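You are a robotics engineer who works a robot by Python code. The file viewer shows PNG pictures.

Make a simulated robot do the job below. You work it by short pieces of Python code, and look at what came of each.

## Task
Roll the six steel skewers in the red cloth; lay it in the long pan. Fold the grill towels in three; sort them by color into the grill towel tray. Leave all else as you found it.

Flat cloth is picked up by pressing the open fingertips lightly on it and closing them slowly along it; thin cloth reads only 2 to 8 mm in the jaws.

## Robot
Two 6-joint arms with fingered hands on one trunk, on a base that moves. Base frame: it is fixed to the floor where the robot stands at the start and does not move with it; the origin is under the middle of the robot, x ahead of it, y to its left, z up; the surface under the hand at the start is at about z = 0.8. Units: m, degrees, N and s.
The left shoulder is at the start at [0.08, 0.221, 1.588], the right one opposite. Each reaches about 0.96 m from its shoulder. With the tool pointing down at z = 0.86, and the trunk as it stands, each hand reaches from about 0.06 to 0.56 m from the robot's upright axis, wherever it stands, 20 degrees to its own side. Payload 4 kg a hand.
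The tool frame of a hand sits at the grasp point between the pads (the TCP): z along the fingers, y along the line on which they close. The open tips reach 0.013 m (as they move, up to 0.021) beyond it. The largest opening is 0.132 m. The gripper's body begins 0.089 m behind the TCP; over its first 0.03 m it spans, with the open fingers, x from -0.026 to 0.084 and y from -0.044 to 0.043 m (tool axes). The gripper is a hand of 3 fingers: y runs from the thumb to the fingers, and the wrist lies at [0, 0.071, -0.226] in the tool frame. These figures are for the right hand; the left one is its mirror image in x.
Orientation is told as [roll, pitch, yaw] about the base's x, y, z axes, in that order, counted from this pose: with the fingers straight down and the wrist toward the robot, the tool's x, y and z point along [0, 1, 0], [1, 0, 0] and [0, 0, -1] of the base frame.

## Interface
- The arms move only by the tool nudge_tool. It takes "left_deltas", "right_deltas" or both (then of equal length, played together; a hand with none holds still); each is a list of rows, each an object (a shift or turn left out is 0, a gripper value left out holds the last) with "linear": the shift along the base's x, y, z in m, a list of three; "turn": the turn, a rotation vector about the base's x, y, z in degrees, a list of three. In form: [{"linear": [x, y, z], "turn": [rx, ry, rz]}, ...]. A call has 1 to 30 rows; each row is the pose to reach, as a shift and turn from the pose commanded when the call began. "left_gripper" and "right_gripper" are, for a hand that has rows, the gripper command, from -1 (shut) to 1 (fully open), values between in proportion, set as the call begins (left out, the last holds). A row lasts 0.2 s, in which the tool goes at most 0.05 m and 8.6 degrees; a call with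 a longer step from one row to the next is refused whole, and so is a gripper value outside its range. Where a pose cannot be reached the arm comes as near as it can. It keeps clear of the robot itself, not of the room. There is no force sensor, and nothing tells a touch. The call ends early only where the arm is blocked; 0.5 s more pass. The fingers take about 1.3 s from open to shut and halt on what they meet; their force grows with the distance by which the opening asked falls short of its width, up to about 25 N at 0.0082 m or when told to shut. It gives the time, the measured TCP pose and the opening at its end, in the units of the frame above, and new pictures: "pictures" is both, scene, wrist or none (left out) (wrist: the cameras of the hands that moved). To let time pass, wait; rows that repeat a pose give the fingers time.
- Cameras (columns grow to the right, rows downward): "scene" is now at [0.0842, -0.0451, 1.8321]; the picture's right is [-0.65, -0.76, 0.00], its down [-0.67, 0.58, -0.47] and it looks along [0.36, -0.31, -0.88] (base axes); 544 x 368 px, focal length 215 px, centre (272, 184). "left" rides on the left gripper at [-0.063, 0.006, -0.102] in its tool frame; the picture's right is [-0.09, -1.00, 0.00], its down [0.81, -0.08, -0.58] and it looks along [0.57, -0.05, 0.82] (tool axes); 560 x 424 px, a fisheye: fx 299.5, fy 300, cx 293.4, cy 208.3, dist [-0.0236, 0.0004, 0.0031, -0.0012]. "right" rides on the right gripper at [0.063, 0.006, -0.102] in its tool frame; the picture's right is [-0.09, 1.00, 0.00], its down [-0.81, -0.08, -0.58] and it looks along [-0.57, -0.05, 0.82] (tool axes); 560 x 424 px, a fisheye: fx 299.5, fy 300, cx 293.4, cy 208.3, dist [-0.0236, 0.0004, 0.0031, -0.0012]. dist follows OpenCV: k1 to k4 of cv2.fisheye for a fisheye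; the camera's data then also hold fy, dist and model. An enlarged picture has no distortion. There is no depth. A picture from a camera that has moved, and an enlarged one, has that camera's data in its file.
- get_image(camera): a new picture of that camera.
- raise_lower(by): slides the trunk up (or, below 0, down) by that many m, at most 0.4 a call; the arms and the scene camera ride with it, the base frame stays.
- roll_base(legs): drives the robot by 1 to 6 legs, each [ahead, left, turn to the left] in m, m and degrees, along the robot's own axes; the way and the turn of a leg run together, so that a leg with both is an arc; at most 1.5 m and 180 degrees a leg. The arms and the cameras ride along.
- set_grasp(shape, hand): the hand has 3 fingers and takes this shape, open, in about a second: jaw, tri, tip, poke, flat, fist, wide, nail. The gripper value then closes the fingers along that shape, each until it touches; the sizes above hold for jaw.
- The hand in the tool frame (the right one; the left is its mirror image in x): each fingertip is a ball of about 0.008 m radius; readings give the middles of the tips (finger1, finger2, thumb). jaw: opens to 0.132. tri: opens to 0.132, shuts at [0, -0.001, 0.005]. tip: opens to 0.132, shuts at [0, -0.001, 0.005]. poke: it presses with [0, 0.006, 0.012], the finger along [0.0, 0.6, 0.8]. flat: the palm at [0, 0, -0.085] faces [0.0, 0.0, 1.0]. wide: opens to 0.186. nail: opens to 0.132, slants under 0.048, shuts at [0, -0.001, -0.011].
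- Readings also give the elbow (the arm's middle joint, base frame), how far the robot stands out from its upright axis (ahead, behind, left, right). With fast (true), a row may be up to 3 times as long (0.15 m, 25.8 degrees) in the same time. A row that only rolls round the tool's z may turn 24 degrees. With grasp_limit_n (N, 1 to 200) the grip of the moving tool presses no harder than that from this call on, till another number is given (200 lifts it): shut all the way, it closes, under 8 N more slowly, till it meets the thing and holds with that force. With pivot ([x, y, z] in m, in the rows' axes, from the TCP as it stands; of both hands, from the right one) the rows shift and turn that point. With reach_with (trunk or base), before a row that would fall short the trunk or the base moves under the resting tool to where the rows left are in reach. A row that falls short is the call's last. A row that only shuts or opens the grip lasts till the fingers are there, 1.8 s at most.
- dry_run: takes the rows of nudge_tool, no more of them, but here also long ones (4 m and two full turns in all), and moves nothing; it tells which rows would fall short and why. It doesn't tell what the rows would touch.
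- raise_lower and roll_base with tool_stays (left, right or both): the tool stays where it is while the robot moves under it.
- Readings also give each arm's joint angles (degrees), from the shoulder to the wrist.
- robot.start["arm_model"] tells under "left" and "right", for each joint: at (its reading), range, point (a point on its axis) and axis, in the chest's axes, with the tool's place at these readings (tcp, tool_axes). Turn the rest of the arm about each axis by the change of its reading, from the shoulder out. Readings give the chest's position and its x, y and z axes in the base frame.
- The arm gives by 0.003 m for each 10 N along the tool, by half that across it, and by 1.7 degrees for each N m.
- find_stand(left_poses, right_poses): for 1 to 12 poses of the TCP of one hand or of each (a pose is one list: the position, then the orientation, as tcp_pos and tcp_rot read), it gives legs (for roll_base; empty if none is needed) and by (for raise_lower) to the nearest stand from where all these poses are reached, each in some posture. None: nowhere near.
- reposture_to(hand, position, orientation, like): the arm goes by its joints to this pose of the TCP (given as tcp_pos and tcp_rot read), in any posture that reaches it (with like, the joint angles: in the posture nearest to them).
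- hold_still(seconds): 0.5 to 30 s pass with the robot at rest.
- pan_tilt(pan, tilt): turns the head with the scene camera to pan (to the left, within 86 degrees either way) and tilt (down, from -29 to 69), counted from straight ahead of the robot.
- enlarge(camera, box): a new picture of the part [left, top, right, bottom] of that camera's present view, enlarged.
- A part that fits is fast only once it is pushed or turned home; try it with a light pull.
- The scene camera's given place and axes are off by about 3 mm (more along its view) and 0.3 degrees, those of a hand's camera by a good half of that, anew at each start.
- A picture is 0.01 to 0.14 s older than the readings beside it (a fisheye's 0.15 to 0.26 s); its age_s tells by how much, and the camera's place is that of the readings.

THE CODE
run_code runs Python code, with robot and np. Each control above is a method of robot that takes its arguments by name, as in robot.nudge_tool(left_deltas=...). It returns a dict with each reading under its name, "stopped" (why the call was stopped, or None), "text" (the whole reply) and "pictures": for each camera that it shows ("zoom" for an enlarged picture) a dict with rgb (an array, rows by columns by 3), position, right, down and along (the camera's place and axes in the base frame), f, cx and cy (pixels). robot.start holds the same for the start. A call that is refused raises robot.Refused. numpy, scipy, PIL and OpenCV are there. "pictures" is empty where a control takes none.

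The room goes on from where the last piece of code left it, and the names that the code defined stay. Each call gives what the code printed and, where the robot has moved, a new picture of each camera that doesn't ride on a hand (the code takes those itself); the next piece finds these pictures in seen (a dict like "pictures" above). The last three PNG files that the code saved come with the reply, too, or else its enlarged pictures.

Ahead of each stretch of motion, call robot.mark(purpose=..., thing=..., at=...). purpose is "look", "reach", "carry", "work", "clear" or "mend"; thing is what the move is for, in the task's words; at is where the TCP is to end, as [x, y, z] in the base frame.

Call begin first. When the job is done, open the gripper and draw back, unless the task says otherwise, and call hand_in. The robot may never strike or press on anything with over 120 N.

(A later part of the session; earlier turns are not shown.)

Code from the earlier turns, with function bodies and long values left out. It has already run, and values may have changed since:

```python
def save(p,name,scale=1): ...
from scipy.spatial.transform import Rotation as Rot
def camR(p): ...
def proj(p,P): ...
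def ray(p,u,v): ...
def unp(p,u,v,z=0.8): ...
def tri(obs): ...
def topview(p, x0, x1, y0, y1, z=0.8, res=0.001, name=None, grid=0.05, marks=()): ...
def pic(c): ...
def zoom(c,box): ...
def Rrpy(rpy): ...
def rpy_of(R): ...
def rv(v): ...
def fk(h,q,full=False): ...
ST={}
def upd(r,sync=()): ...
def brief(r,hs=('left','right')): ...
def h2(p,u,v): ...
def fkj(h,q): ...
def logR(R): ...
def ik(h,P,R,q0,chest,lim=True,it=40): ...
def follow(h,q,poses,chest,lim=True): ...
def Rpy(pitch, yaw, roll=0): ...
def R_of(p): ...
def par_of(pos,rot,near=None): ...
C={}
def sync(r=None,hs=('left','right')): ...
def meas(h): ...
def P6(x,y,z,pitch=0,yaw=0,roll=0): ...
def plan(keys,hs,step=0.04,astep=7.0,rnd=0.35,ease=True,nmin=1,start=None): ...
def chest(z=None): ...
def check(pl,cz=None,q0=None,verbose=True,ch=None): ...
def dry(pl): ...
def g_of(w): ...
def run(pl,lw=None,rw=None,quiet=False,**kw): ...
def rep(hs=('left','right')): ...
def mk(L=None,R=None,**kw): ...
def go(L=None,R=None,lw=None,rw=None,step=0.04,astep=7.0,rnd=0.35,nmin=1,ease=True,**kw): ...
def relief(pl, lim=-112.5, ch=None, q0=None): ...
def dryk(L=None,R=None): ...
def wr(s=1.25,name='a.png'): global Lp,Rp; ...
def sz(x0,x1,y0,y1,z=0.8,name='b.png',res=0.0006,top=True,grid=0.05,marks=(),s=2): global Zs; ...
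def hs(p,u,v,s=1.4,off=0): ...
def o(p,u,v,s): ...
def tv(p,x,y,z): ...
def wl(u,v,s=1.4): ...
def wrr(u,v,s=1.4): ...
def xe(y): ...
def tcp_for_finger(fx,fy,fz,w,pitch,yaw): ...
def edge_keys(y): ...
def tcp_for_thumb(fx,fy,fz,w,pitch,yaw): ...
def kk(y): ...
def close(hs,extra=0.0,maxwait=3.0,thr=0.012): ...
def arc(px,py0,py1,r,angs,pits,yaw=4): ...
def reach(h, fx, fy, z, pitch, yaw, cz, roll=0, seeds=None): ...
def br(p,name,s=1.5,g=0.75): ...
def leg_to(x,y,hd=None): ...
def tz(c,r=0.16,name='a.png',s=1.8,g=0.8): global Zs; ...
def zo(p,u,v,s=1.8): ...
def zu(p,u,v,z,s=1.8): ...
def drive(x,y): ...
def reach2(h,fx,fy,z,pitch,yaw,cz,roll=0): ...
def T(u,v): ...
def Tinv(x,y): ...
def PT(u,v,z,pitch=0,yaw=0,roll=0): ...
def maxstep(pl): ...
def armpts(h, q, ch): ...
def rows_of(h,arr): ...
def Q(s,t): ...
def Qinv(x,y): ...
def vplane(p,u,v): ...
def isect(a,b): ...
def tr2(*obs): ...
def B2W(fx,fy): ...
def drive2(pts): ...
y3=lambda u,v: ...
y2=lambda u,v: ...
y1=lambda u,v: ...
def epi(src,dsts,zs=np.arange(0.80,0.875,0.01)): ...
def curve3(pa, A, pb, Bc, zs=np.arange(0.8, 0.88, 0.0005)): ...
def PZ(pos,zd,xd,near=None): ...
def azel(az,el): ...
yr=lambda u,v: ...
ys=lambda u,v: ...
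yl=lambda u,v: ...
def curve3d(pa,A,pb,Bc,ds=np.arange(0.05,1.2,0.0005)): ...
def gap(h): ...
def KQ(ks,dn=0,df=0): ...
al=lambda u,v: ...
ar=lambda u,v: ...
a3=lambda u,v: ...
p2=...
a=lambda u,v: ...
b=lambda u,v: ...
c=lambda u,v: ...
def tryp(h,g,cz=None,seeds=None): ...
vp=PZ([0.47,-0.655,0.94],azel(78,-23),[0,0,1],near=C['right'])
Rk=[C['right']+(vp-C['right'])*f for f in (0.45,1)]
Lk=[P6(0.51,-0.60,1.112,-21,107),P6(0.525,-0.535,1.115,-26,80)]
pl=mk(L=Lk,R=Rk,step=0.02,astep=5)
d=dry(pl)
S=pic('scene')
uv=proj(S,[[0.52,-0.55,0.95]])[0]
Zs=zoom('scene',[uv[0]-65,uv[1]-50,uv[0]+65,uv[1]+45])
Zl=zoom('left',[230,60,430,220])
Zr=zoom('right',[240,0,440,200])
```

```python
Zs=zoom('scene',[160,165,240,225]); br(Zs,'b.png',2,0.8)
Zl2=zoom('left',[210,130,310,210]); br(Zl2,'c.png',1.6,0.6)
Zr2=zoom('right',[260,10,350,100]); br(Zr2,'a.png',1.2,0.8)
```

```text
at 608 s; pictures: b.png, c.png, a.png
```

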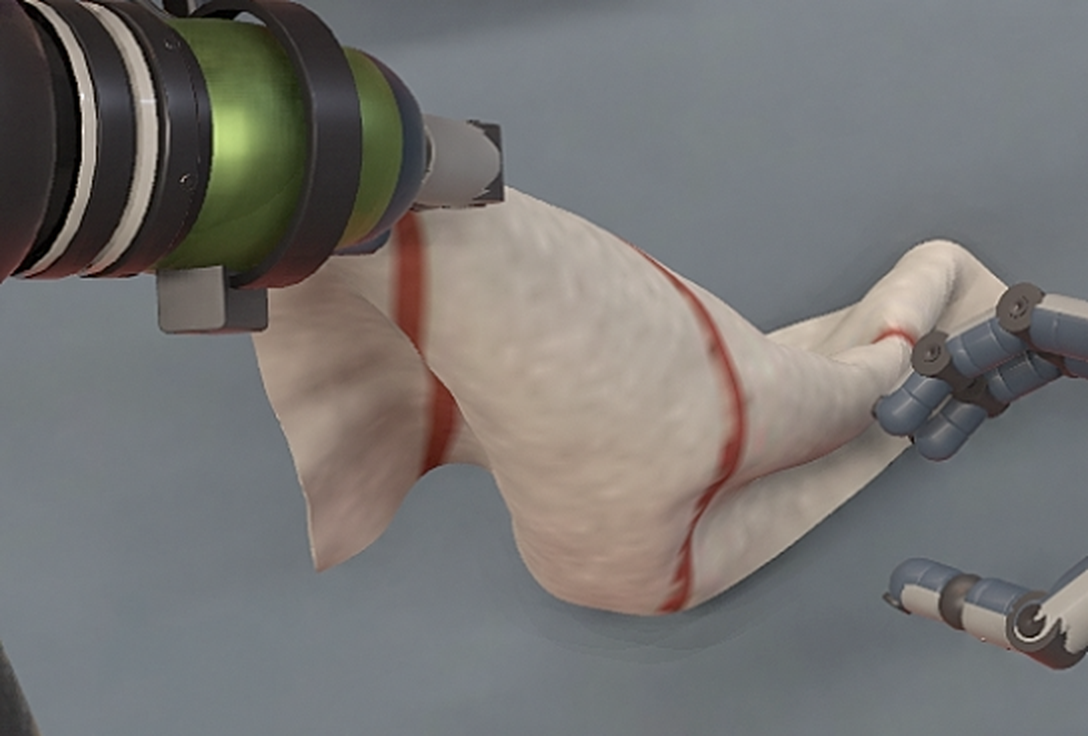

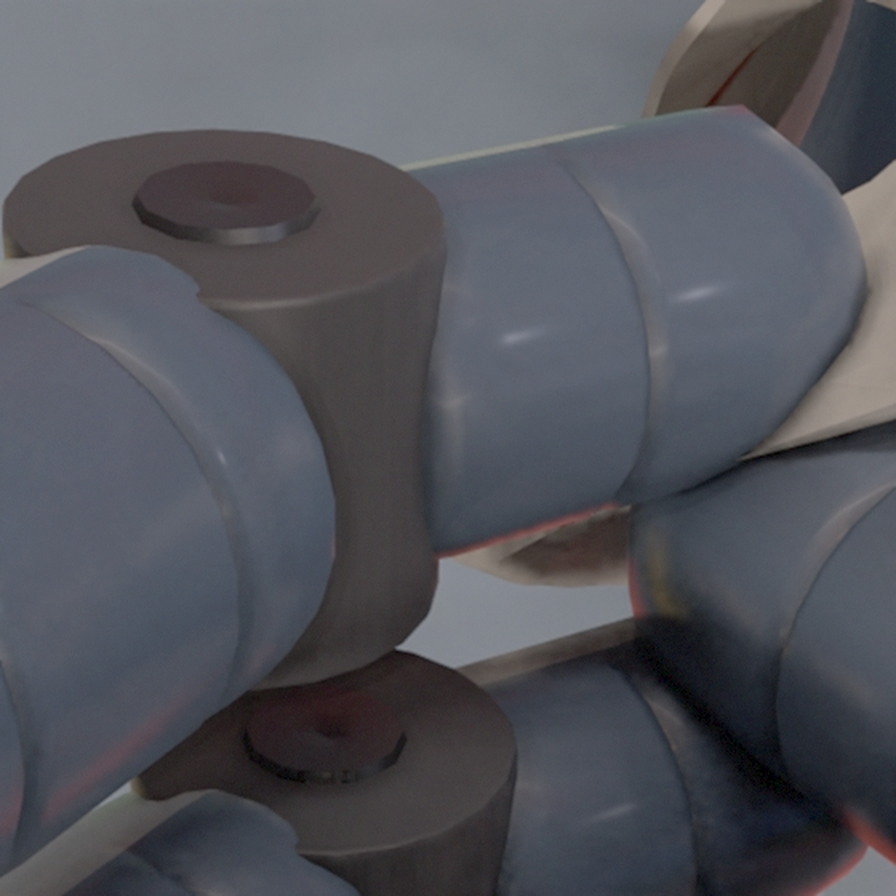

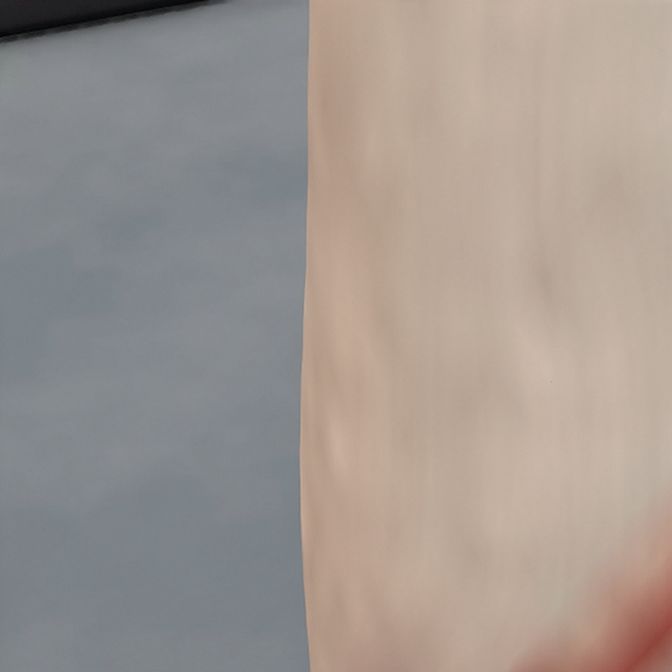

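```python
def onsph(p,u,v,c,r):
    d=ray(p,u,v); d/=np.linalg.norm(d); o=np.array(p['position']); oc=o-np.array(c)
    B=d@oc; D=B*B-(oc@oc-r*r); return (o+(-B+np.sqrt(D))*d).round(4) if D>0 else None
g0=meas('left')[:3]
a=lambda u,v: zo(Zs,u,v,2)
print('c2',onsph(*a(318,571),g0,0.238))
print('mid',onsph(*a(380,535),g0,0.236))
print('stripe',onsph(*a(432,470),g0,0.238))
print('x',onsph(*a(487,467),g0,0.25))
print('y',onsph(*a(545,590),g0,0.27))
print('stripe2',onsph(*a(670,612),g0,0.285))
```

```text
c2 [ 0.5258 -0.4446  0.8949]
mid [ 0.5361 -0.4648  0.8899]
stripe [ 0.5586 -0.4832  0.885 ]
x [ 0.5621 -0.4983  0.8703]
y [ 0.5199 -0.5075  0.8467]
stripe2 [ 0.5062 -0.5471  0.8312]
at 608 s; pictures: none, as the robot has not moved
```

```python
Lk=[P6(0.505,-0.60,1.114,-21,108)]
vp=PZ([0.405,-0.70,0.945],azel(55,-22),[0,0,1],near=C['right']); print(vp)
pl=mk(L=Lk,R=[vp],step=0.014,astep=4); check(pl); print(maxstep(pl)); d=dry(pl); print(d); assert 'short' not in d
robot.mark(purpose='mend',thing='white grill towel: turn its second corner toward the right hand',at=[0.505,-0.60,1.114])
run(pl)
upd(robot.hold_still(seconds=0.5))
print(ST['left_fingertips'])
wr(1.4,'a.png')
S=pic('scene'); uv=proj(S,[[0.50,-0.59,0.93]])[0]; Zs=zoom('scene',[uv[0]-50,uv[1]-38,uv[0]+50,uv[1]+35]); br(Zs,'b.png',2,0.8)
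```

```text
[  0.405   -0.7      0.945  -32.1279 -14.6977  63.7463]
left n 9 bad [] min [  -5.   -5.    0.  130.   33. -108.   91.] max [  7.  -0.   0. 134.  43. -89. 120.] maxstep 4.0
right n 9 bad [] min [ -11.  -16.    0.   71.   68. -105.   -3.] max [ -8.   6.   0.  94.  73. -89.   2.] maxstep 4.0
(np.float64(3.6), np.float64(0.01))
every row is in reach
left fingertips at the last pose, as now bent (base frame): [[0.516, -0.593, 1.115], [0.496, -0.604, 1.109], [0.507, -0.603, 1.113]]
right fingertips at the last pose, as now bent (base frame): [[0.434, -0.708, 0.955], [0.429, -0.715, 0.933], [0.384, -0.68, 0.945]]
t609.9 left [  0.5051  -0.6005   1.1152 -21.0252 107.8182   0.0031] err mm [ 0.1 -0.5  1.2] w 0.0002 tipz [0.0052, 0.0028, 0.0028] chest 1.5093
t609.9 right [  0.4069  -0.6994   0.9482 -31.952  -14.5863  64.1659] err mm [1.9 0.6 3.2] w 0.0399 tipz [0.0048, 0.0052, 0.0038] chest 1.5093
[[-0.0122, 0.0052, 0.0052], [0.012, 0.0, 0.0028], [0.0006, -0.0026, 0.0028]]
at 612 s; pictures: scene, a.png, b.png
```

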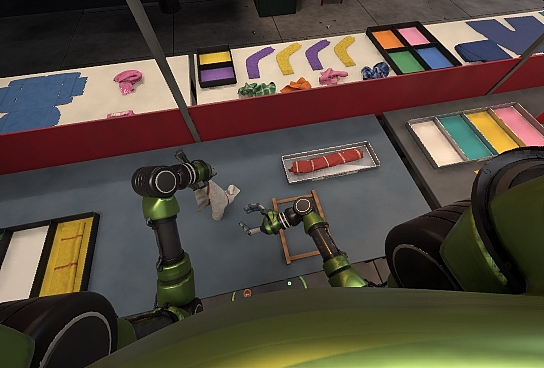

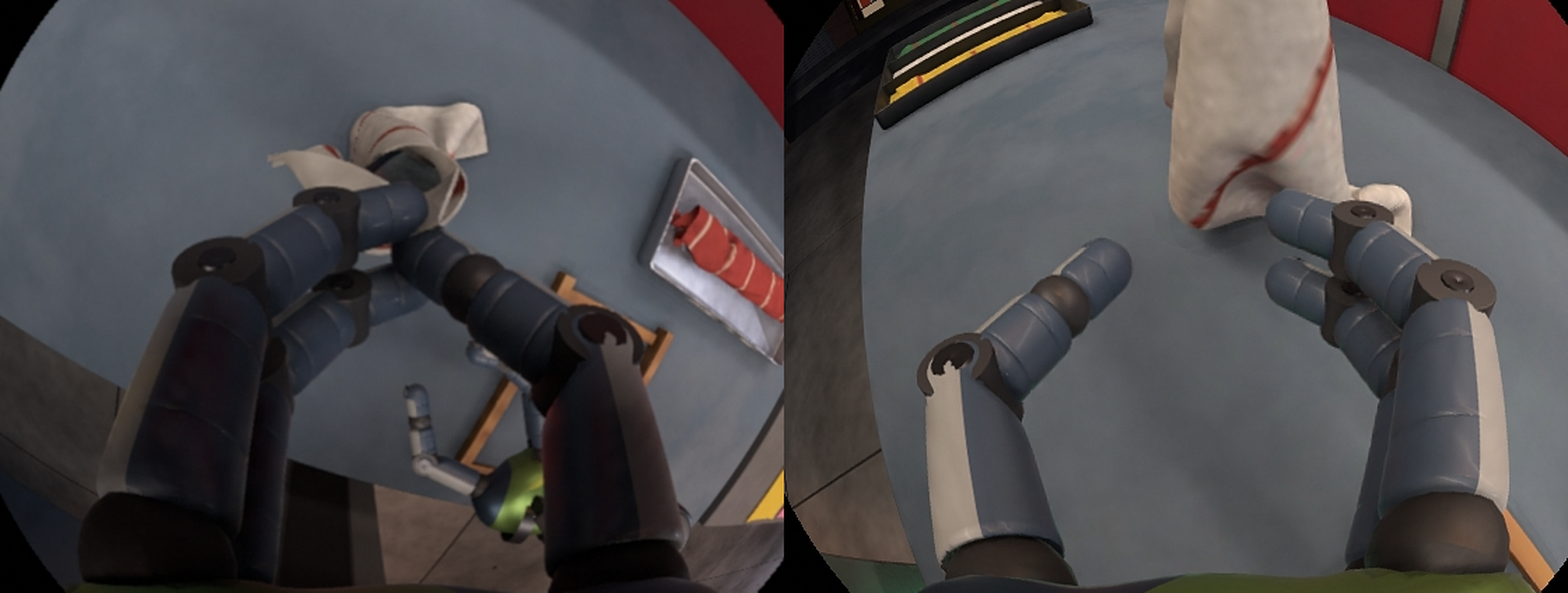

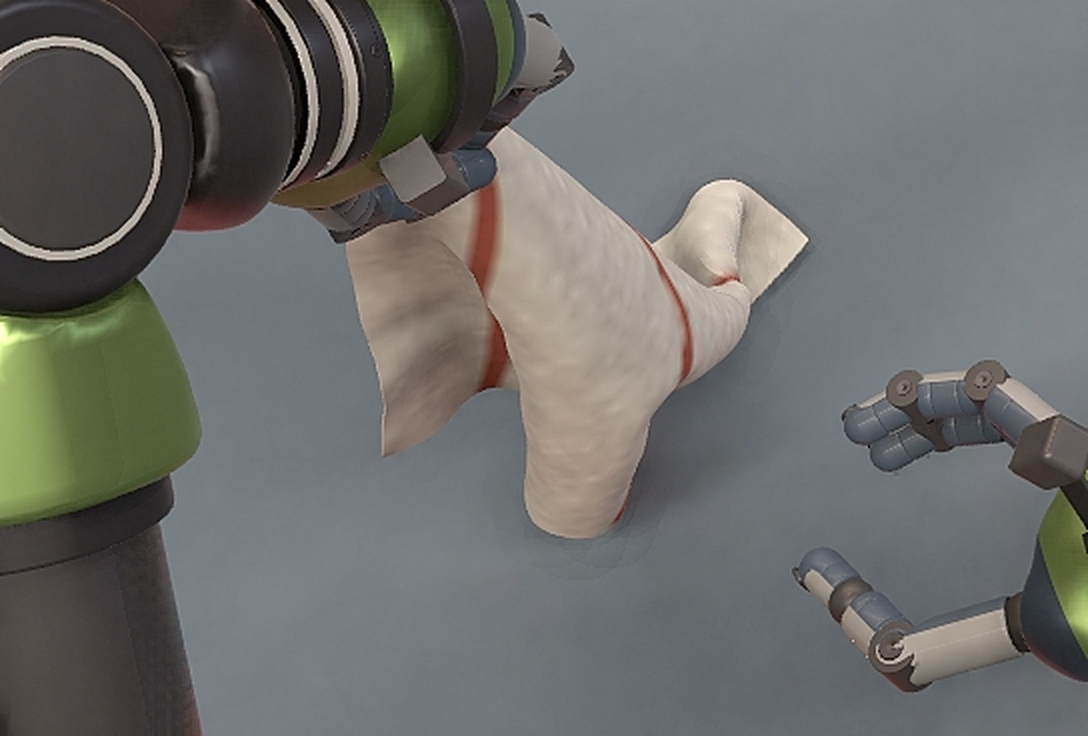

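```python
Zl=zoom('left',[160,50,360,200]); br(Zl,'c.png',2,0.7)
a=lambda u,v: zo(Zs,u,v,2)
print('c2',tr2(a(384,456),wl(270,163)))
g0=meas('left')[:3]
for n,uv,r in [('c2',(384,456),.238),('mid',(440,427),.236),('stripe',(490,388),.238)]: print(n,onsph(*a(*uv),g0,r))
for P in ([0.55,-0.62,0.93],[0.55,-0.72,0.93],[0.58,-0.65,1.03]):
  for az in (-30,-15,0,15):
    for el in (-20,-35,-50):
        g=PZ(P,azel(az,el),[0,0,1],near=C['right'])
        q=np.array(ST['right_joint angles'],float); R0=Rot.from_matrix(R_of(C['right'])); dR=(Rot.from_matrix(R_of(g))*R0.inv()).as_rotvec(); ms=0
        for f in np.linspace(0.05,1,20):
            q2,e=ik('right',C['right'][:3]+(g[:3]-C['right'][:3])*f,(Rot.from_rotvec(dR*f)*R0).as_matrix(),q,chest()); ms=max(ms,np.abs(q2-q).max()); q=q2
        print(P,az,el,q.round(),round(e,4),round(ms))
```

```text
c2 (array([ 0.513, -0.506,  0.876]), array([0.9, 0.6]))
c2 [ 0.5042 -0.5117  0.8943]
mid [ 0.5136 -0.5346  0.8886]
stripe [ 0.5288 -0.5562  0.8824]
[0.55, -0.62, 0.93] -30 -20 [-60.  15.   0.  56. -87. -42. 172.] 0.1267 110
[0.55, -0.62, 0.93] -30 -35 [-55.  11.   0.  71. -58. -38. 172.] 0.0449 28
[0.55, -0.62, 0.93] -30 -50 [-50.  10.   0.  79. -30. -41. 166.] 0.0 15
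[0.55, -0.62, 0.93] -15 -20 [-55.   5.   0.  69. -87. -24. 172.] 0.0977 98
[0.55, -0.62, 0.93] -15 -35 [-51.   4.   0.  79. -37. -25. 156.] 0.0 18
[0.55, -0.62, 0.93] -15 -50 [-46.   6.   0.  84.  -6. -36. 136.] 0.0 10
[0.55, -0.62, 0.93] 0 -20 [-47.  -1.   0.  76.  83.   2.  20.] 0.0 5
[0.55, -0.62, 0.93] 0 -35 [-44.  -0.   0.  84.  14. -20.  99.] 0.0 11
[0.55, -0.62, 0.93] 0 -50 [-40.   3.   0.  87.  20. -39. 102.] 0.0 7
[0.55, -0.62, 0.93] 15 -20 [-37.  -3.   0.  78.  87. -22.  10.] 0.0 3
[0.55, -0.62, 0.93] 15 -35 [-36.  -1.   0.  85.  51. -33.  56.] 0.0 4
[0.55, -0.62, 0.93] 15 -50 [-34.   3.   0.  87.  39. -50.  76.] 0.0 4
[0.55, -0.72, 0.93] -30 -20 [-49.  -0.   0.  75.  94.  33.  18.] 0.0 58
[0.55, -0.72, 0.93] -30 -35 [-45.  -1.   0.  85. -48. -32. 170.] 0.0 24
[0.55, -0.72, 0.93] -30 -50 [-39.  -0.   0.  91. -17. -39. 149.] 0.0 13
[0.55, -0.72, 0.93] -15 -20 [-43.  -7.   0.  81.  92.  12.  15.] 0.0 23
[0.55, -0.72, 0.93] -15 -35 [-39.  -6.   0.  90. -12. -21. 127.] 0.0 15
[0.55, -0.72, 0.93] -15 -50 [-34.  -3.   0.  95.  10. -38. 116.] 0.0 8
[0.55, -0.72, 0.93] 0 -20 [-32. -10.   0.  85.  89. -12.  11.] 0.0 4
[0.55, -0.72, 0.93] 0 -35 [-30.  -9.   0.  93.  40. -27.  68.] 0.0 7
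[0.55, -0.72, 0.93] 0 -50 [-27.  -4.   0.  96.  33. -46.  85.] 0.0 5
[0.55, -0.72, 0.93] 15 -20 [-21. -10.   0.  84.  85. -38.   8.] 0.0002 3
[0.55, -0.72, 0.93] 15 -35 [-21.  -8.   0.  92.  59. -46.  42.] 0.0 3
[0.55, -0.72, 0.93] 15 -50 [-20.  -3.   0.  94.  46. -60.  64.] 0.0 4
[0.58, -0.65, 1.03] -30 -20 [-53.   8.   0.  83. -66. -40. 172.] 0.008 28
[0.58, -0.65, 1.03] -30 -35 [-49.   8.   0.  91. -39. -46. 158.] 0.0 16
[0.58, -0.65, 1.03] -30 -50 [-44.  11.   0.  95. -18. -54. 150.] 0.0 11
[0.58, -0.65, 1.03] -15 -20 [-48.   0.   0.  91. -45. -24. 151.] 0.0 20
[0.58, -0.65, 1.03] -15 -35 [-44.   3.   0.  97. -15. -37. 131.] 0.0 11
[0.58, -0.65, 1.03] -15 -50 [-40.   7.   0.  99.   1. -52. 126.] 0.0 8
[0.58, -0.65, 1.03] 0 -20 [-40.  -4.   0.  96.  17. -18.  86.] 0.0 12
[0.58, -0.65, 1.03] 0 -35 [-37.  -1.   0. 101.  17. -38.  96.] 0.0 7
[0.58, -0.65, 1.03] 0 -50 [-34.   5.   0. 101.  21. -57. 103.] 0.0 6
[0.58, -0.65, 1.03] 15 -20 [-30.  -5.   0.  97.  59. -34.  41.] 0.0 3
[0.58, -0.65, 1.03] 15 -35 [-30.  -1.   0. 101.  42. -50.  67.] 0.0 4
[0.58, -0.65, 1.03] 15 -50 [-28.   6.   0. 101.  37. -66.  83.] 0.0 4
at 614 s; pictures: c.png
```

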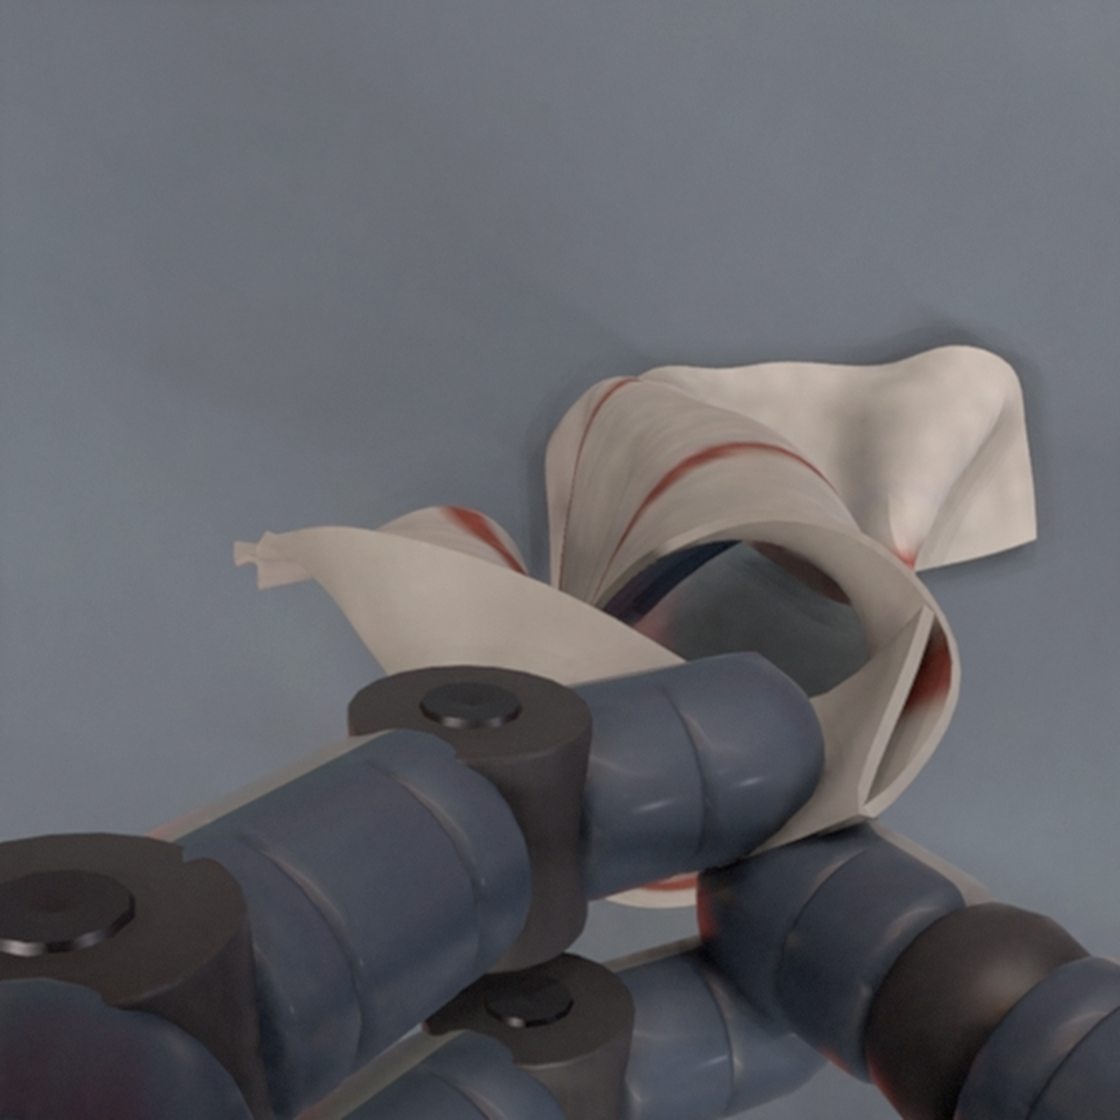

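```python
Lk=[P6(0.56,-0.64,1.20,-18,128),P6(0.62,-0.69,1.26,-15,146)]
vp=PZ([0.45,-0.70,1.06],azel(22,-27),[0,0,1],near=C['right']); print(vp)
Rk=[C['right']+(vp-C['right'])*f for f in (0.5,1)]; Rk[0][0]=0.41
pl=mk(L=Lk,R=Rk,step=0.018,astep=4); check(pl); print(maxstep(pl)); d=dry(pl); print(d); assert 'short' not in d
robot.mark(purpose='reach',thing='white grill towel: second corner',at=[0.45,-0.70,1.06])
run(pl)
upd(robot.hold_still(seconds=0.5))
print(ST['left_fingertips'])
wr(1.4,'a.png')
S=pic('scene'); uv=proj(S,[[0.60,-0.67,1.07]])[0]; Zs=zoom('scene',[uv[0]-55,uv[1]-42,uv[0]+55,uv[1]+38]); br(Zs,'b.png',2,0.8)
```

```text
[  0.45    -0.7      1.06   -55.7029 -48.3327  36.3236]
left n 13 bad [] min [-19.  -3.   0. 119.   4. -94. 123.] max [ -5.  28.   0. 133.  32. -89. 167.] maxstep 5.0
right n 13 bad [] min [-27. -25.   0.  96.  55. -87.   5.] max [ -8. -17.   0. 122.  73. -50.  49.] maxstep 4.0
(np.float64(3.2), np.float64(0.017))
every row is in reach
left fingertips at the last pose, as now bent (base frame): [[0.624, -0.678, 1.257], [0.615, -0.7, 1.257], [0.623, -0.692, 1.259]]
right fingertips at the last pose, as now bent (base frame): [[0.47, -0.722, 1.07], [0.46, -0.726, 1.048], [0.443, -0.671, 1.059]]
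t619.4 left [  0.6202  -0.6905   1.2615 -15.0259 145.9637   0.1852] err mm [ 0.2 -0.5  1.5] w 0.0002 tipz [0.0052, 0.0028, 0.0028] chest 1.5079
t619.4 right [  0.4514  -0.6992   1.0619 -55.8067 -47.7528  36.9158] err mm [1.4 0.8 1.9] w 0.0399 tipz [0.0048, 0.0052, 0.0038] chest 1.5079
[[-0.0122, 0.0052, 0.0052], [0.012, 0.0, 0.0028], [0.0006, -0.0026, 0.0028]]
at 621 s; pictures: scene, a.png, b.png
```

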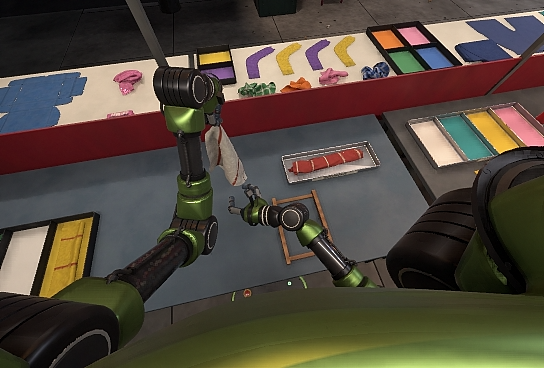

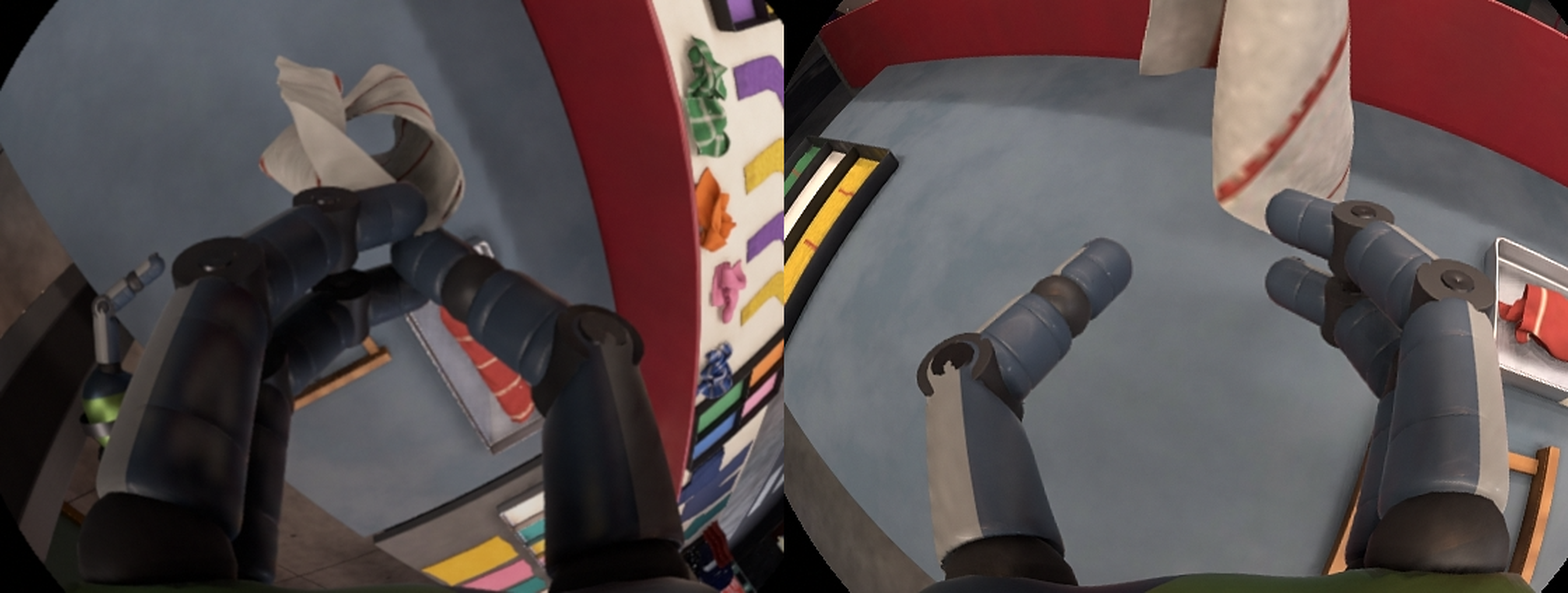

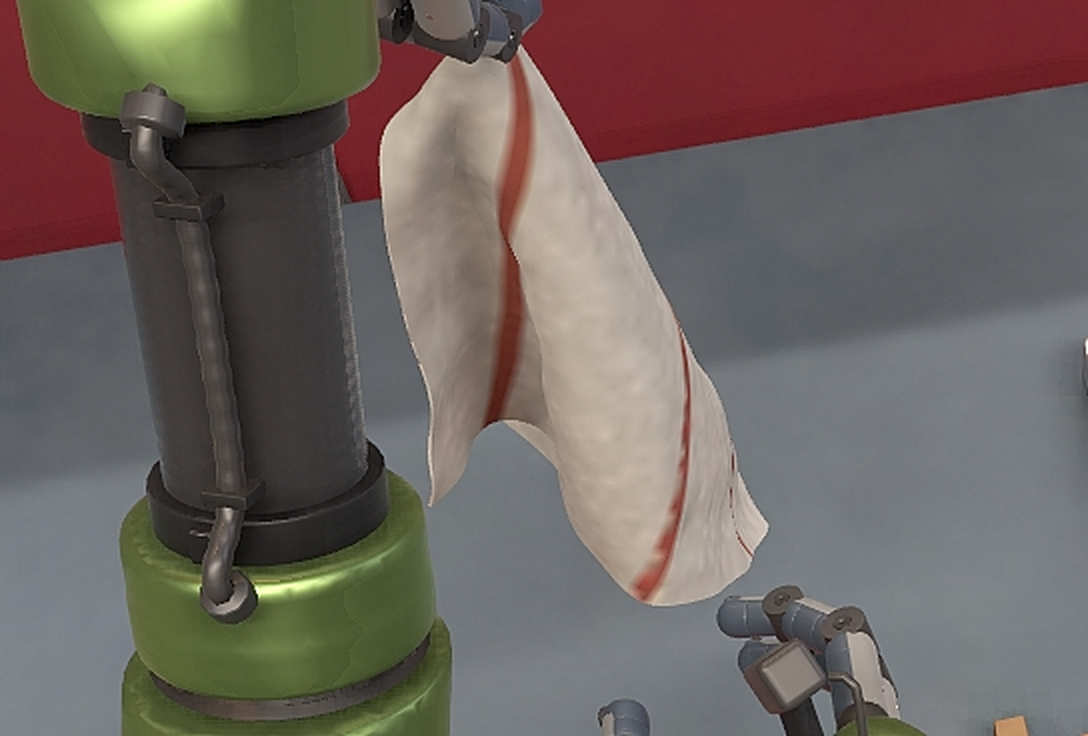

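```python
Zr=zoom('right',[220,0,400,170]); br(Zr,'a.png',2,0.8)
Zl=zoom('left',[160,20,360,190]); br(Zl,'c.png',2,0.7)
```

```text
at 623 s; pictures: a.png, c.png
```

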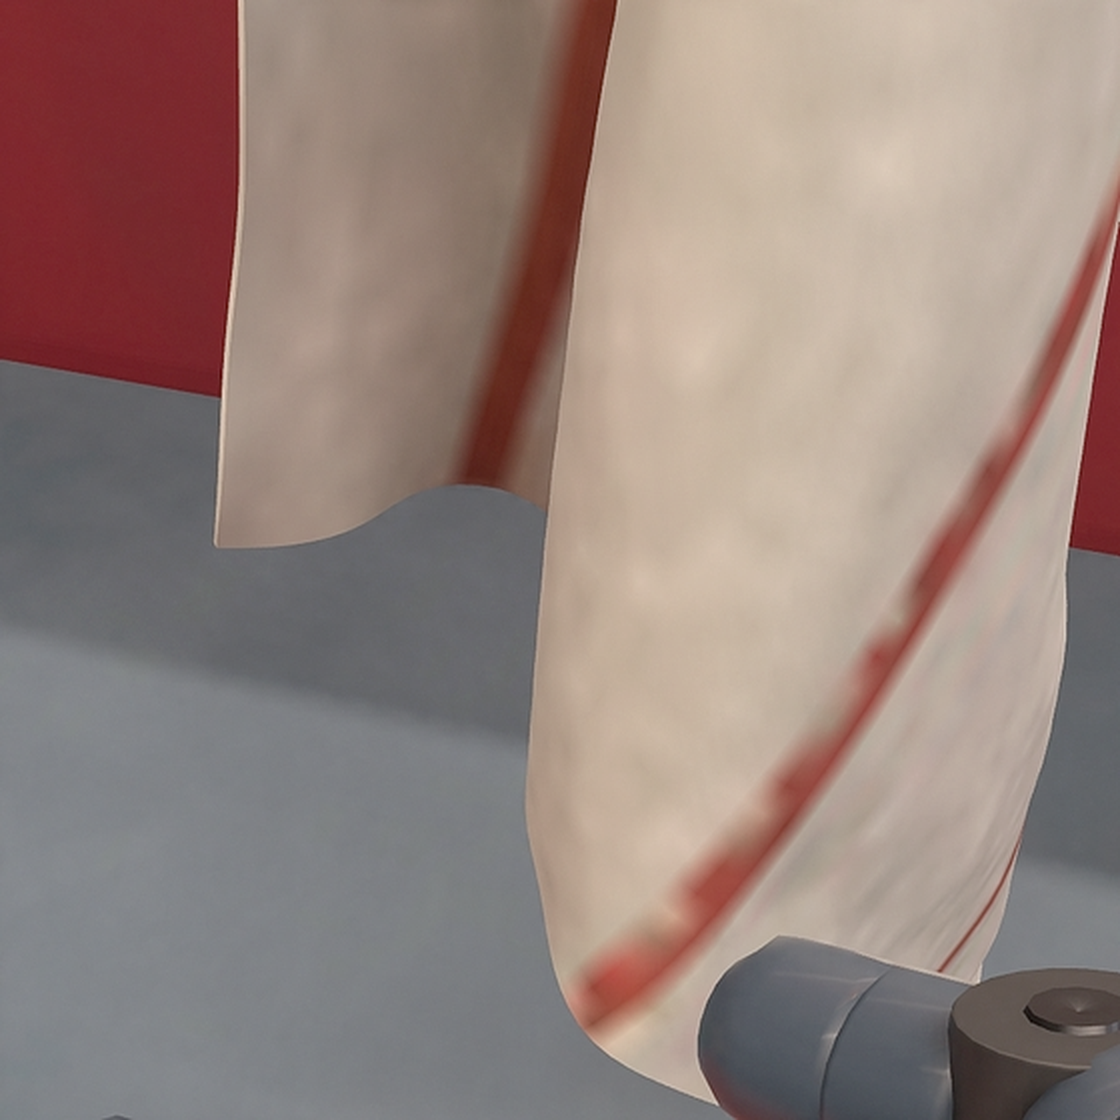

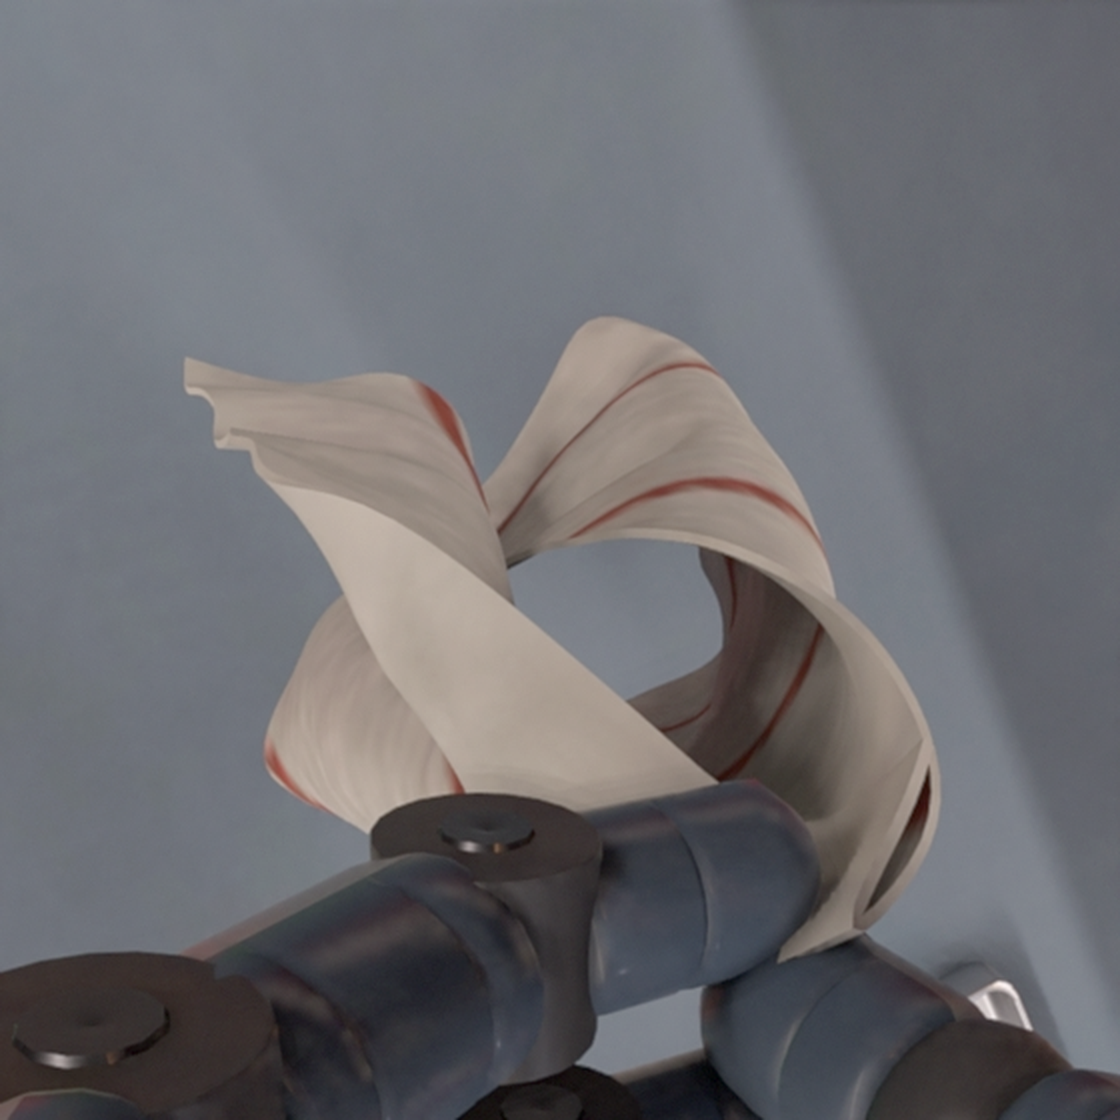

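```python
a=lambda u,v: zo(Zs,u,v,2); b=lambda u,v: zo(Zr,u,v,2); c=lambda u,v: zo(Zl,u,v,2)
print('c2',tr2(a(431,507),b(216,547),c(186,358)),tr2(b(216,547),c(186,358)))
print('stripe',tr2(b(483,484),c(428,388)),tr2(a(492,423),b(483,484),c(428,388)))
print('stripe2',tr2(b(598,1038),c(268,752)))
print('bottom'); Bm=curve3d(b,[(216,547),(270,546),(320,540),(370,518),(430,492),(483,484)],c,[(186,358),(230,372),(290,382),(330,381),(375,374),(410,376),(440,394),(462,425)])
print('short'); E=curve3d(b,[(216,547),(220,450),(226,340),(236,230),(239,120),(239,0)],c,[(186,358),(184,385),(200,392),(211,402),(215,440),(225,448),(250,450),(257,470),(290,505),(330,560)])
```

```text
c2 (array([ 0.592, -0.603,  1.015]), array([ 5.4,  3.5, 13.8])) (array([ 0.592, -0.601,  1.013]), array([7.9, 7.1]))
stripe (array([ 0.634, -0.632,  1.002]), array([11.2,  9.8])) (array([ 0.634, -0.634,  1.003]), array([ 5.6,  6. , 15.5]))
stripe2 (array([ 0.544, -0.681,  0.968]), array([11.8,  7.8]))
bottom
(216, 547) [ 0.5941 -0.6022  1.0119] 0.2
(270, 546) [ 0.6014 -0.6083  1.0082] 0.1
(320, 540) [ 0.6099 -0.6137  1.0045] 0.4
(370, 518) [ 0.6208 -0.6186  1.0022] 0.3
(430, 492) [ 0.6316 -0.6262  1.0013] 0.2
(483, 484) [ 0.6343 -0.6356  1.0024] 0.1
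short
(216, 547) [ 0.5892 -0.6053  1.0157] 0.1
(220, 450) [ 0.591  -0.6091  1.0313] 0.1
(226, 340) [ 0.5898 -0.6149  1.0488] 0.1
(236, 230) [ 0.5918 -0.6187  1.0623] 0.5
(239, 120) [ 0.5947 -0.6206  1.0738] 0.5
(239, 0) [ 0.5969 -0.6223  1.0854] 0.5
at 623 s; pictures: none, as the robot has not moved
```

```python
c2=np.array([0.592,-0.603,1.014]); a_=np.array([0.83,-0.48,-0.28]); a_/=np.linalg.norm(a_); b_=np.array([0.03,-0.27,0.96]); b_/=np.linalg.norm(b_)
G=c2+0.019*a_+0.026*b_; print(G)
def slerp_try(h,g,n=20):
    q=np.array(ST[h+'_joint angles'],float); R0=Rot.from_matrix(R_of(C[h])); dR=(Rot.from_matrix(R_of(g))*R0.inv()).as_rotvec(); ms=0
    for f in np.linspace(1/n,1,n):
        q2,e=ik(h,C[h][:3]+(g[:3]-C[h][:3])*f,(Rot.from_rotvec(dR*f)*R0).as_matrix(),q,chest()); ms=max(ms,np.abs(q2-q).max()); q=q2
    return q,e,ms
for az in (-25,-15,-8,0):
  for el in (-15,-25,-35):
    for xd in (b_,[0,0,1]):
        zd=np.array(azel(az,el)); g=PZ(G-0.004*zd,zd,xd,near=C['right']); q,e,ms=slerp_try('right',g)
        g2=g.copy(); g2[:3]-=0.045*zd; q2,e2,ms2=slerp_try('right',g2)
        n=np.cross(a_,b_); n/=np.linalg.norm(n)
        print(az,el,xd[1]<0,g[3:].round(),q.round(),round(e,4),round(ms),'|',q2.round(),round(e2,4),'mis',round(np.degrees(np.arccos(abs(R_of(g)[:,1]@n)))))
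```

```text
[ 0.6086 -0.6192  1.0337]
-25 -15 True [ -61. -165.  -58.] [-55.  13.   0.  71. -92. -37. 172.] 0.1261 15 | [-60.  11.   0.  75. -88. -42. 172.] 0.1116 mis 5
-25 -15 False [ -61. -151.  -58.] [-53.  11.   0.  76. -74. -34. 172.] 0.0229 9 | [-58.  10.   0.  80. -72. -40. 172.] 0.0174 mis 15
-25 -25 True [ -55. -152.  -42.] [-52.  12.   0.  79. -70. -36. 172.] 0.0701 11 | [-57.  10.   0.  84. -69. -42. 172.] 0.0597 mis 3
-25 -25 False [ -55. -138.  -42.] [-51.  11.   0.  82. -52. -37. 163.] 0.0 7 | [-56.  10.   0.  87. -52. -43. 163.] 0.0 mis 15
-25 -35 True [ -48. -144.  -31.] [-50.  12.   0.  84. -51. -39. 172.] 0.0246 9 | [-55.  11.   0.  90. -51. -45. 172.] 0.0192 mis 0
-25 -35 False [ -48. -129.  -31.] [-49.  12.   0.  86. -34. -42. 152.] 0.0 6 | [-53.  11.   0.  93. -35. -49. 153.] 0.0 mis 15
-15 -15 True [ -69. -151.  -44.] [-52.   7.   0.  79. -91. -24. 172.] 0.1222 18 | [-57.   4.   0.  84. -87. -30. 172.] 0.1051 mis 14
-15 -15 False [ -69. -136.  -44.] [-49.   6.   0.  82. -62. -22. 165.] 0.0 9 | [-55.   3.   0.  88. -63. -28. 165.] 0.0 mis 22
-15 -25 True [ -61. -138.  -29.] [-49.   7.   0.  85. -61. -24. 172.] 0.0327 10 | [-54.   4.   0.  92. -60. -31. 172.] 0.0255 mis 12
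-15 -25 False [ -61. -122.  -29.] [-48.   7.   0.  88. -34. -29. 143.] 0.0 6 | [-53.   4.   0.  94. -37. -35. 146.] 0.0 mis 22
-15 -35 True [ -52. -132.  -20.] [-47.   8.   0.  89. -37. -30. 164.] 0.0 7 | [-51.   5.   0.  97. -38. -37. 164.] 0.0 mis 9
-15 -35 False [ -52. -115.  -20.] [-45.   9.   0.  91. -17. -38. 133.] 0.0 5 | [-50.   6.   0.  99. -20. -44. 136.] 0.0 mis 22
-8 -15 True [ -73. -134.  -27.] [-48.   4.   0.  83. -89. -14. 172.] 0.114 26 | [-53.  -0.   0.  89. -85. -20. 172.] 0.0979 mis 21
-8 -15 False [ -73. -119.  -27.] [-46.   4.   0.  85. -42. -14. 143.] 0.0 10 | [-51.  -1.   0.  92. -48. -20. 150.] 0.0 mis 28
-8 -25 True [ -64. -125.  -17.] [-46.   4.   0.  88. -46. -16. 165.] 0.0 10 | [-51.   0.   0.  96. -47. -22. 166.] 0.0 mis 18
-8 -25 False [ -64. -108.  -17.] [-45.   4.   0.  91. -15. -25. 122.] 0.0 5 | [-49.   1.   0.  98. -21. -30. 129.] 0.0 mis 28
-8 -35 True [ -54. -121.  -11.] [-44.   6.   0.  92. -21. -26. 147.] 0.0 6 | [-48.   2.   0. 100. -25. -32. 151.] 0.0 mis 15
-8 -35 False [ -54. -104.  -11.] [-43.   7.   0.  94.  -2. -37. 117.] 0.0 4 | [-47.   3.   0. 102.  -7. -42. 122.] 0.0 mis 28
0 -15 True [ -75. -106.   -0.] [-42.   1.   0.  85. 164.  -2. -65.] 0.0508 65 | [-48.  -4.   0.  93. -77.  -6. 172.] 0.066 mis 29
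0 -15 False [-75. -90.   0.] [-42.   1.   0.  88.  12. -11.  88.] 0.0 6 | [-46.  -4.   0.  96.  -9. -13. 109.] 0.0 mis 36
0 -25 True [ -65. -107.   -0.] [-42.   2.   0.  91.  -0. -11. 119.] 0.0 9 | [-46.  -3.   0.  99. -15. -16. 134.] 0.0 mis 26
0 -25 False [-65. -90.   0.] [-41.   3.   0.  93.  12. -25.  94.] 0.0 3 | [-45.  -2.   0. 101.   3. -28. 104.] 0.0 mis 36
0 -35 True [ -55. -109.   -0.] [-41.   4.   0.  94.   5. -24. 121.] 0.0 5 | [-44.  -0.   0. 103.  -2. -29. 129.] 0.0 mis 22
0 -35 False [-55. -90.   0.] [-39.   5.   0.  96.  15. -38.  98.] 0.0 3 | [-42.   1.   0. 105.   9. -42. 105.] 0.0 mis 36
at 623 s; pictures: none, as the robot has not moved
```

```python
zd=np.array(azel(-20,-32)); xd=np.array([0.015,-0.12,0.98])
pg=PZ(G-0.004*zd,zd,xd,near=C['right']); pre=pg.copy(); pre[:3]-=0.05*zd; print(pg,pre)
mid=C['right']+(pre-C['right'])*0.6; mid[:3]=[0.49,-0.61,1.075]
pl=mk(R=[mid,pre],step=0.025,astep=6); check(pl); print(maxstep(pl)); d=dry(pl); print(d); assert 'short' not in d
p2=mk(R=[mid,pre,pg]); print(dry(p2)); check(p2)
print(ST['left_elbow'] if 'left_elbow' in ST else [k for k in ST])
```

```text
[   0.6054   -0.618     1.0358  -52.8355 -131.6141  -28.6939] [   0.5655   -0.6035    1.0623  -52.8355 -131.6141  -28.6939]
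right n 10 bad [] min [-54. -23.   0.  94. -41. -47.  58.] max [-31.   7.   0. 122.  49. -41. 160.] maxstep 16.0
(np.float64(5.4), np.float64(0.021))
right hand would fall short: row 5, 6, 7, 8, 9, 10 (row 5: the arm would meet the other arm; short by 0.009 m and 3.0 degrees; the last pose is in reach with the trunk moved by -0.45 m; with reach_with the robot looks for a place from which the rows are in reach)
right fingertips at the last pose, as now bent (base frame): [[0.564, -0.633, 1.068], [0.554, -0.626, 1.048], [0.581, -0.578, 1.064]]
Traceback (most recent call last):
  File "code207", line 4, in <module>
    pl=mk(R=[mid,pre],step=0.025,astep=6); check(pl); print(maxstep(pl)); d=dry(pl); print(d); assert 'short' not in d
                                                                                                      ^^^^^^^^^^^^^^^^
AssertionError
at 623 s; pictures: scene
```

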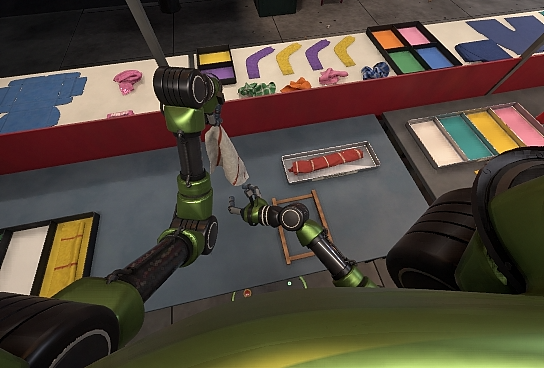

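```python
print(ST['trunk travel left (down, up)'])
def trial(dx,dy,dz,dyaw=0,az=-20,el=-32,pit=-15,show=True):
    Lg=C['left'].copy(); Lg[:3]+=[dx,dy,dz]; Lg[4]+=dyaw; Lg[3]=pit
    Rz_=rv([0,0,dyaw]); G2=Lg[:3]+Rz_@(G-C['left'][:3])
    zd=np.array(azel(az+dyaw,el)); pg=PZ(G2-0.004*zd,zd,Rz_@xd,near=C['right']); pre=pg.copy(); pre[:3]-=0.05*zd
    mid=C['right']+(pre-C['right'])*0.6; mid[:3]=pre[:3]+[-0.075,-0.01,0.012]
    pl=mk(L=[C['left']+(Lg-C['left'])*0.8,Lg,Lg],R=[mid,pre,pg],step=0.03,astep=7)
    print('---',dx,dy,dz,dyaw,az,el); qq=check(pl,verbose=False); print(qq['left'].round(),qq['right'].round()); print(dry(pl).split('\n')[0][:230])
    return Lg,G2,pg,pre,mid
trial(0.07,0,-0.035,3);trial(0.10,0,-0.035,4);trial(0.10,-0.05,-0.035,0);trial(0.10,0,-0.035,4,-15,-25);trial(0.13,0,-0.035,4,-15,-25);
```

```text
[-0.76, 0.08]
--- 0.07 0 -0.035 3 -20 -32
[-16.  31.   0. 105.   4. -83. 167.] [-42.  17.   0.  71. -34. -22. 153.]
every row is in reach
--- 0.1 0 -0.035 4 -20 -32
[-15.  34.   0.  99.   4. -80. 167.] [-40.  21.   0.  66. -29. -19. 147.]
every row is in reach
--- 0.1 -0.05 -0.035 0 -20 -32
[-20.  37.   0.  94.   3. -78. 167.] [-36.  18.   0.  70. -28. -20. 147.]
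every row is in reach
--- 0.1 0 -0.035 4 -15 -25
[-15.  34.   0.  99.   4. -80. 167.] [-39.  18.   0.  65. -31. -10. 144.]
every row is in reach
--- 0.13 0 -0.035 4 -15 -25
[-14.  38.   0.  92.   5. -77. 166.] [-37.  23.   0.  58. -29.  -6. 141.]
every row is in reach
at 623 s; pictures: scene
```

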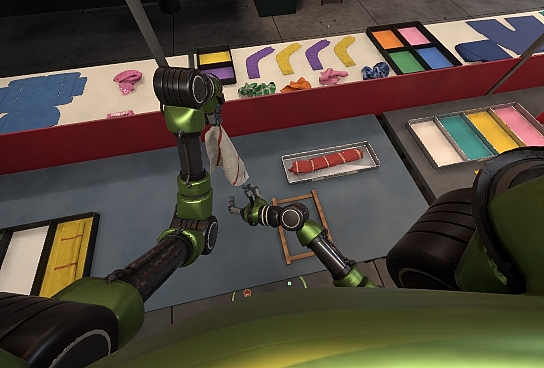

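```python
Lg,G2,pg,pre,mid=trial(0.08,0,-0.025,3,-20,-33)
pl=mk(L=[C['left']+(Lg-C['left'])*0.85,Lg],R=[mid,pre],step=0.02,astep=5); check(pl); print(maxstep(pl)); d=dry(pl); print(d); assert 'short' not in d
robot.mark(purpose='reach',thing='white grill towel: second corner',at=[float(v) for v in pg[:3]])
run(pl)
upd(robot.hold_still(seconds=0.5))
print(ST['left_fingertips'],ST['right_joint angles'])
wr(1.4,'a.png')
Zr=zoom('right',[200,40,420,260]); br(Zr,'b.png',2,0.8)
Zl=zoom('left',[130,0,340,190]); br(Zl,'c.png',2,0.7)
```

```text
--- 0.08 0 -0.025 3 -20 -33
[-16.  33.   0. 103.   4. -83. 167.] [-41.  18.   0.  72. -29. -24. 148.]
every row is in reach
left n 12 bad [] min [-18.  28.   0. 103.   4. -94. 167.] max [-16.  33.   0. 118.   4. -83. 167.] maxstep 2.0
right n 12 bad [] min [-45. -22.   0.  82. -30. -48.  54.] max [-29.  14.   0. 121.  51. -31. 149.] maxstep 11.0
(np.float64(4.8), np.float64(0.02))
every row is in reach
left fingertips at the last pose, as now bent (base frame): [[0.703, -0.677, 1.232], [0.695, -0.701, 1.232], [0.704, -0.692, 1.234]]
right fingertips at the last pose, as now bent (base frame): [[0.642, -0.637, 1.044], [0.631, -0.63, 1.024], [0.656, -0.58, 1.04]]
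t626.4 left [  0.7004  -0.6905   1.2364 -14.8703 149.1772   0.0601] err mm [ 0.4 -0.5  1.4] w 0.0002 tipz [0.0052, 0.0028, 0.0028] chest 1.5074
t626.4 right [   0.643    -0.6074    1.0389  -53.5422 -126.6665  -24.5997] err mm [ 1.4 -0.8  0.8] w 0.0399 tipz [0.0048, 0.0052, 0.0038] chest 1.5074
[[-0.0122, 0.0052, 0.0052], [0.012, 0.0, 0.0028], [0.0006, -0.0026, 0.0028]] [-45.6, 13.8, 0.0, 83.1, -30.5, -31.7, 149.5]
at 628 s; pictures: scene, a.png, b.png, c.png
```

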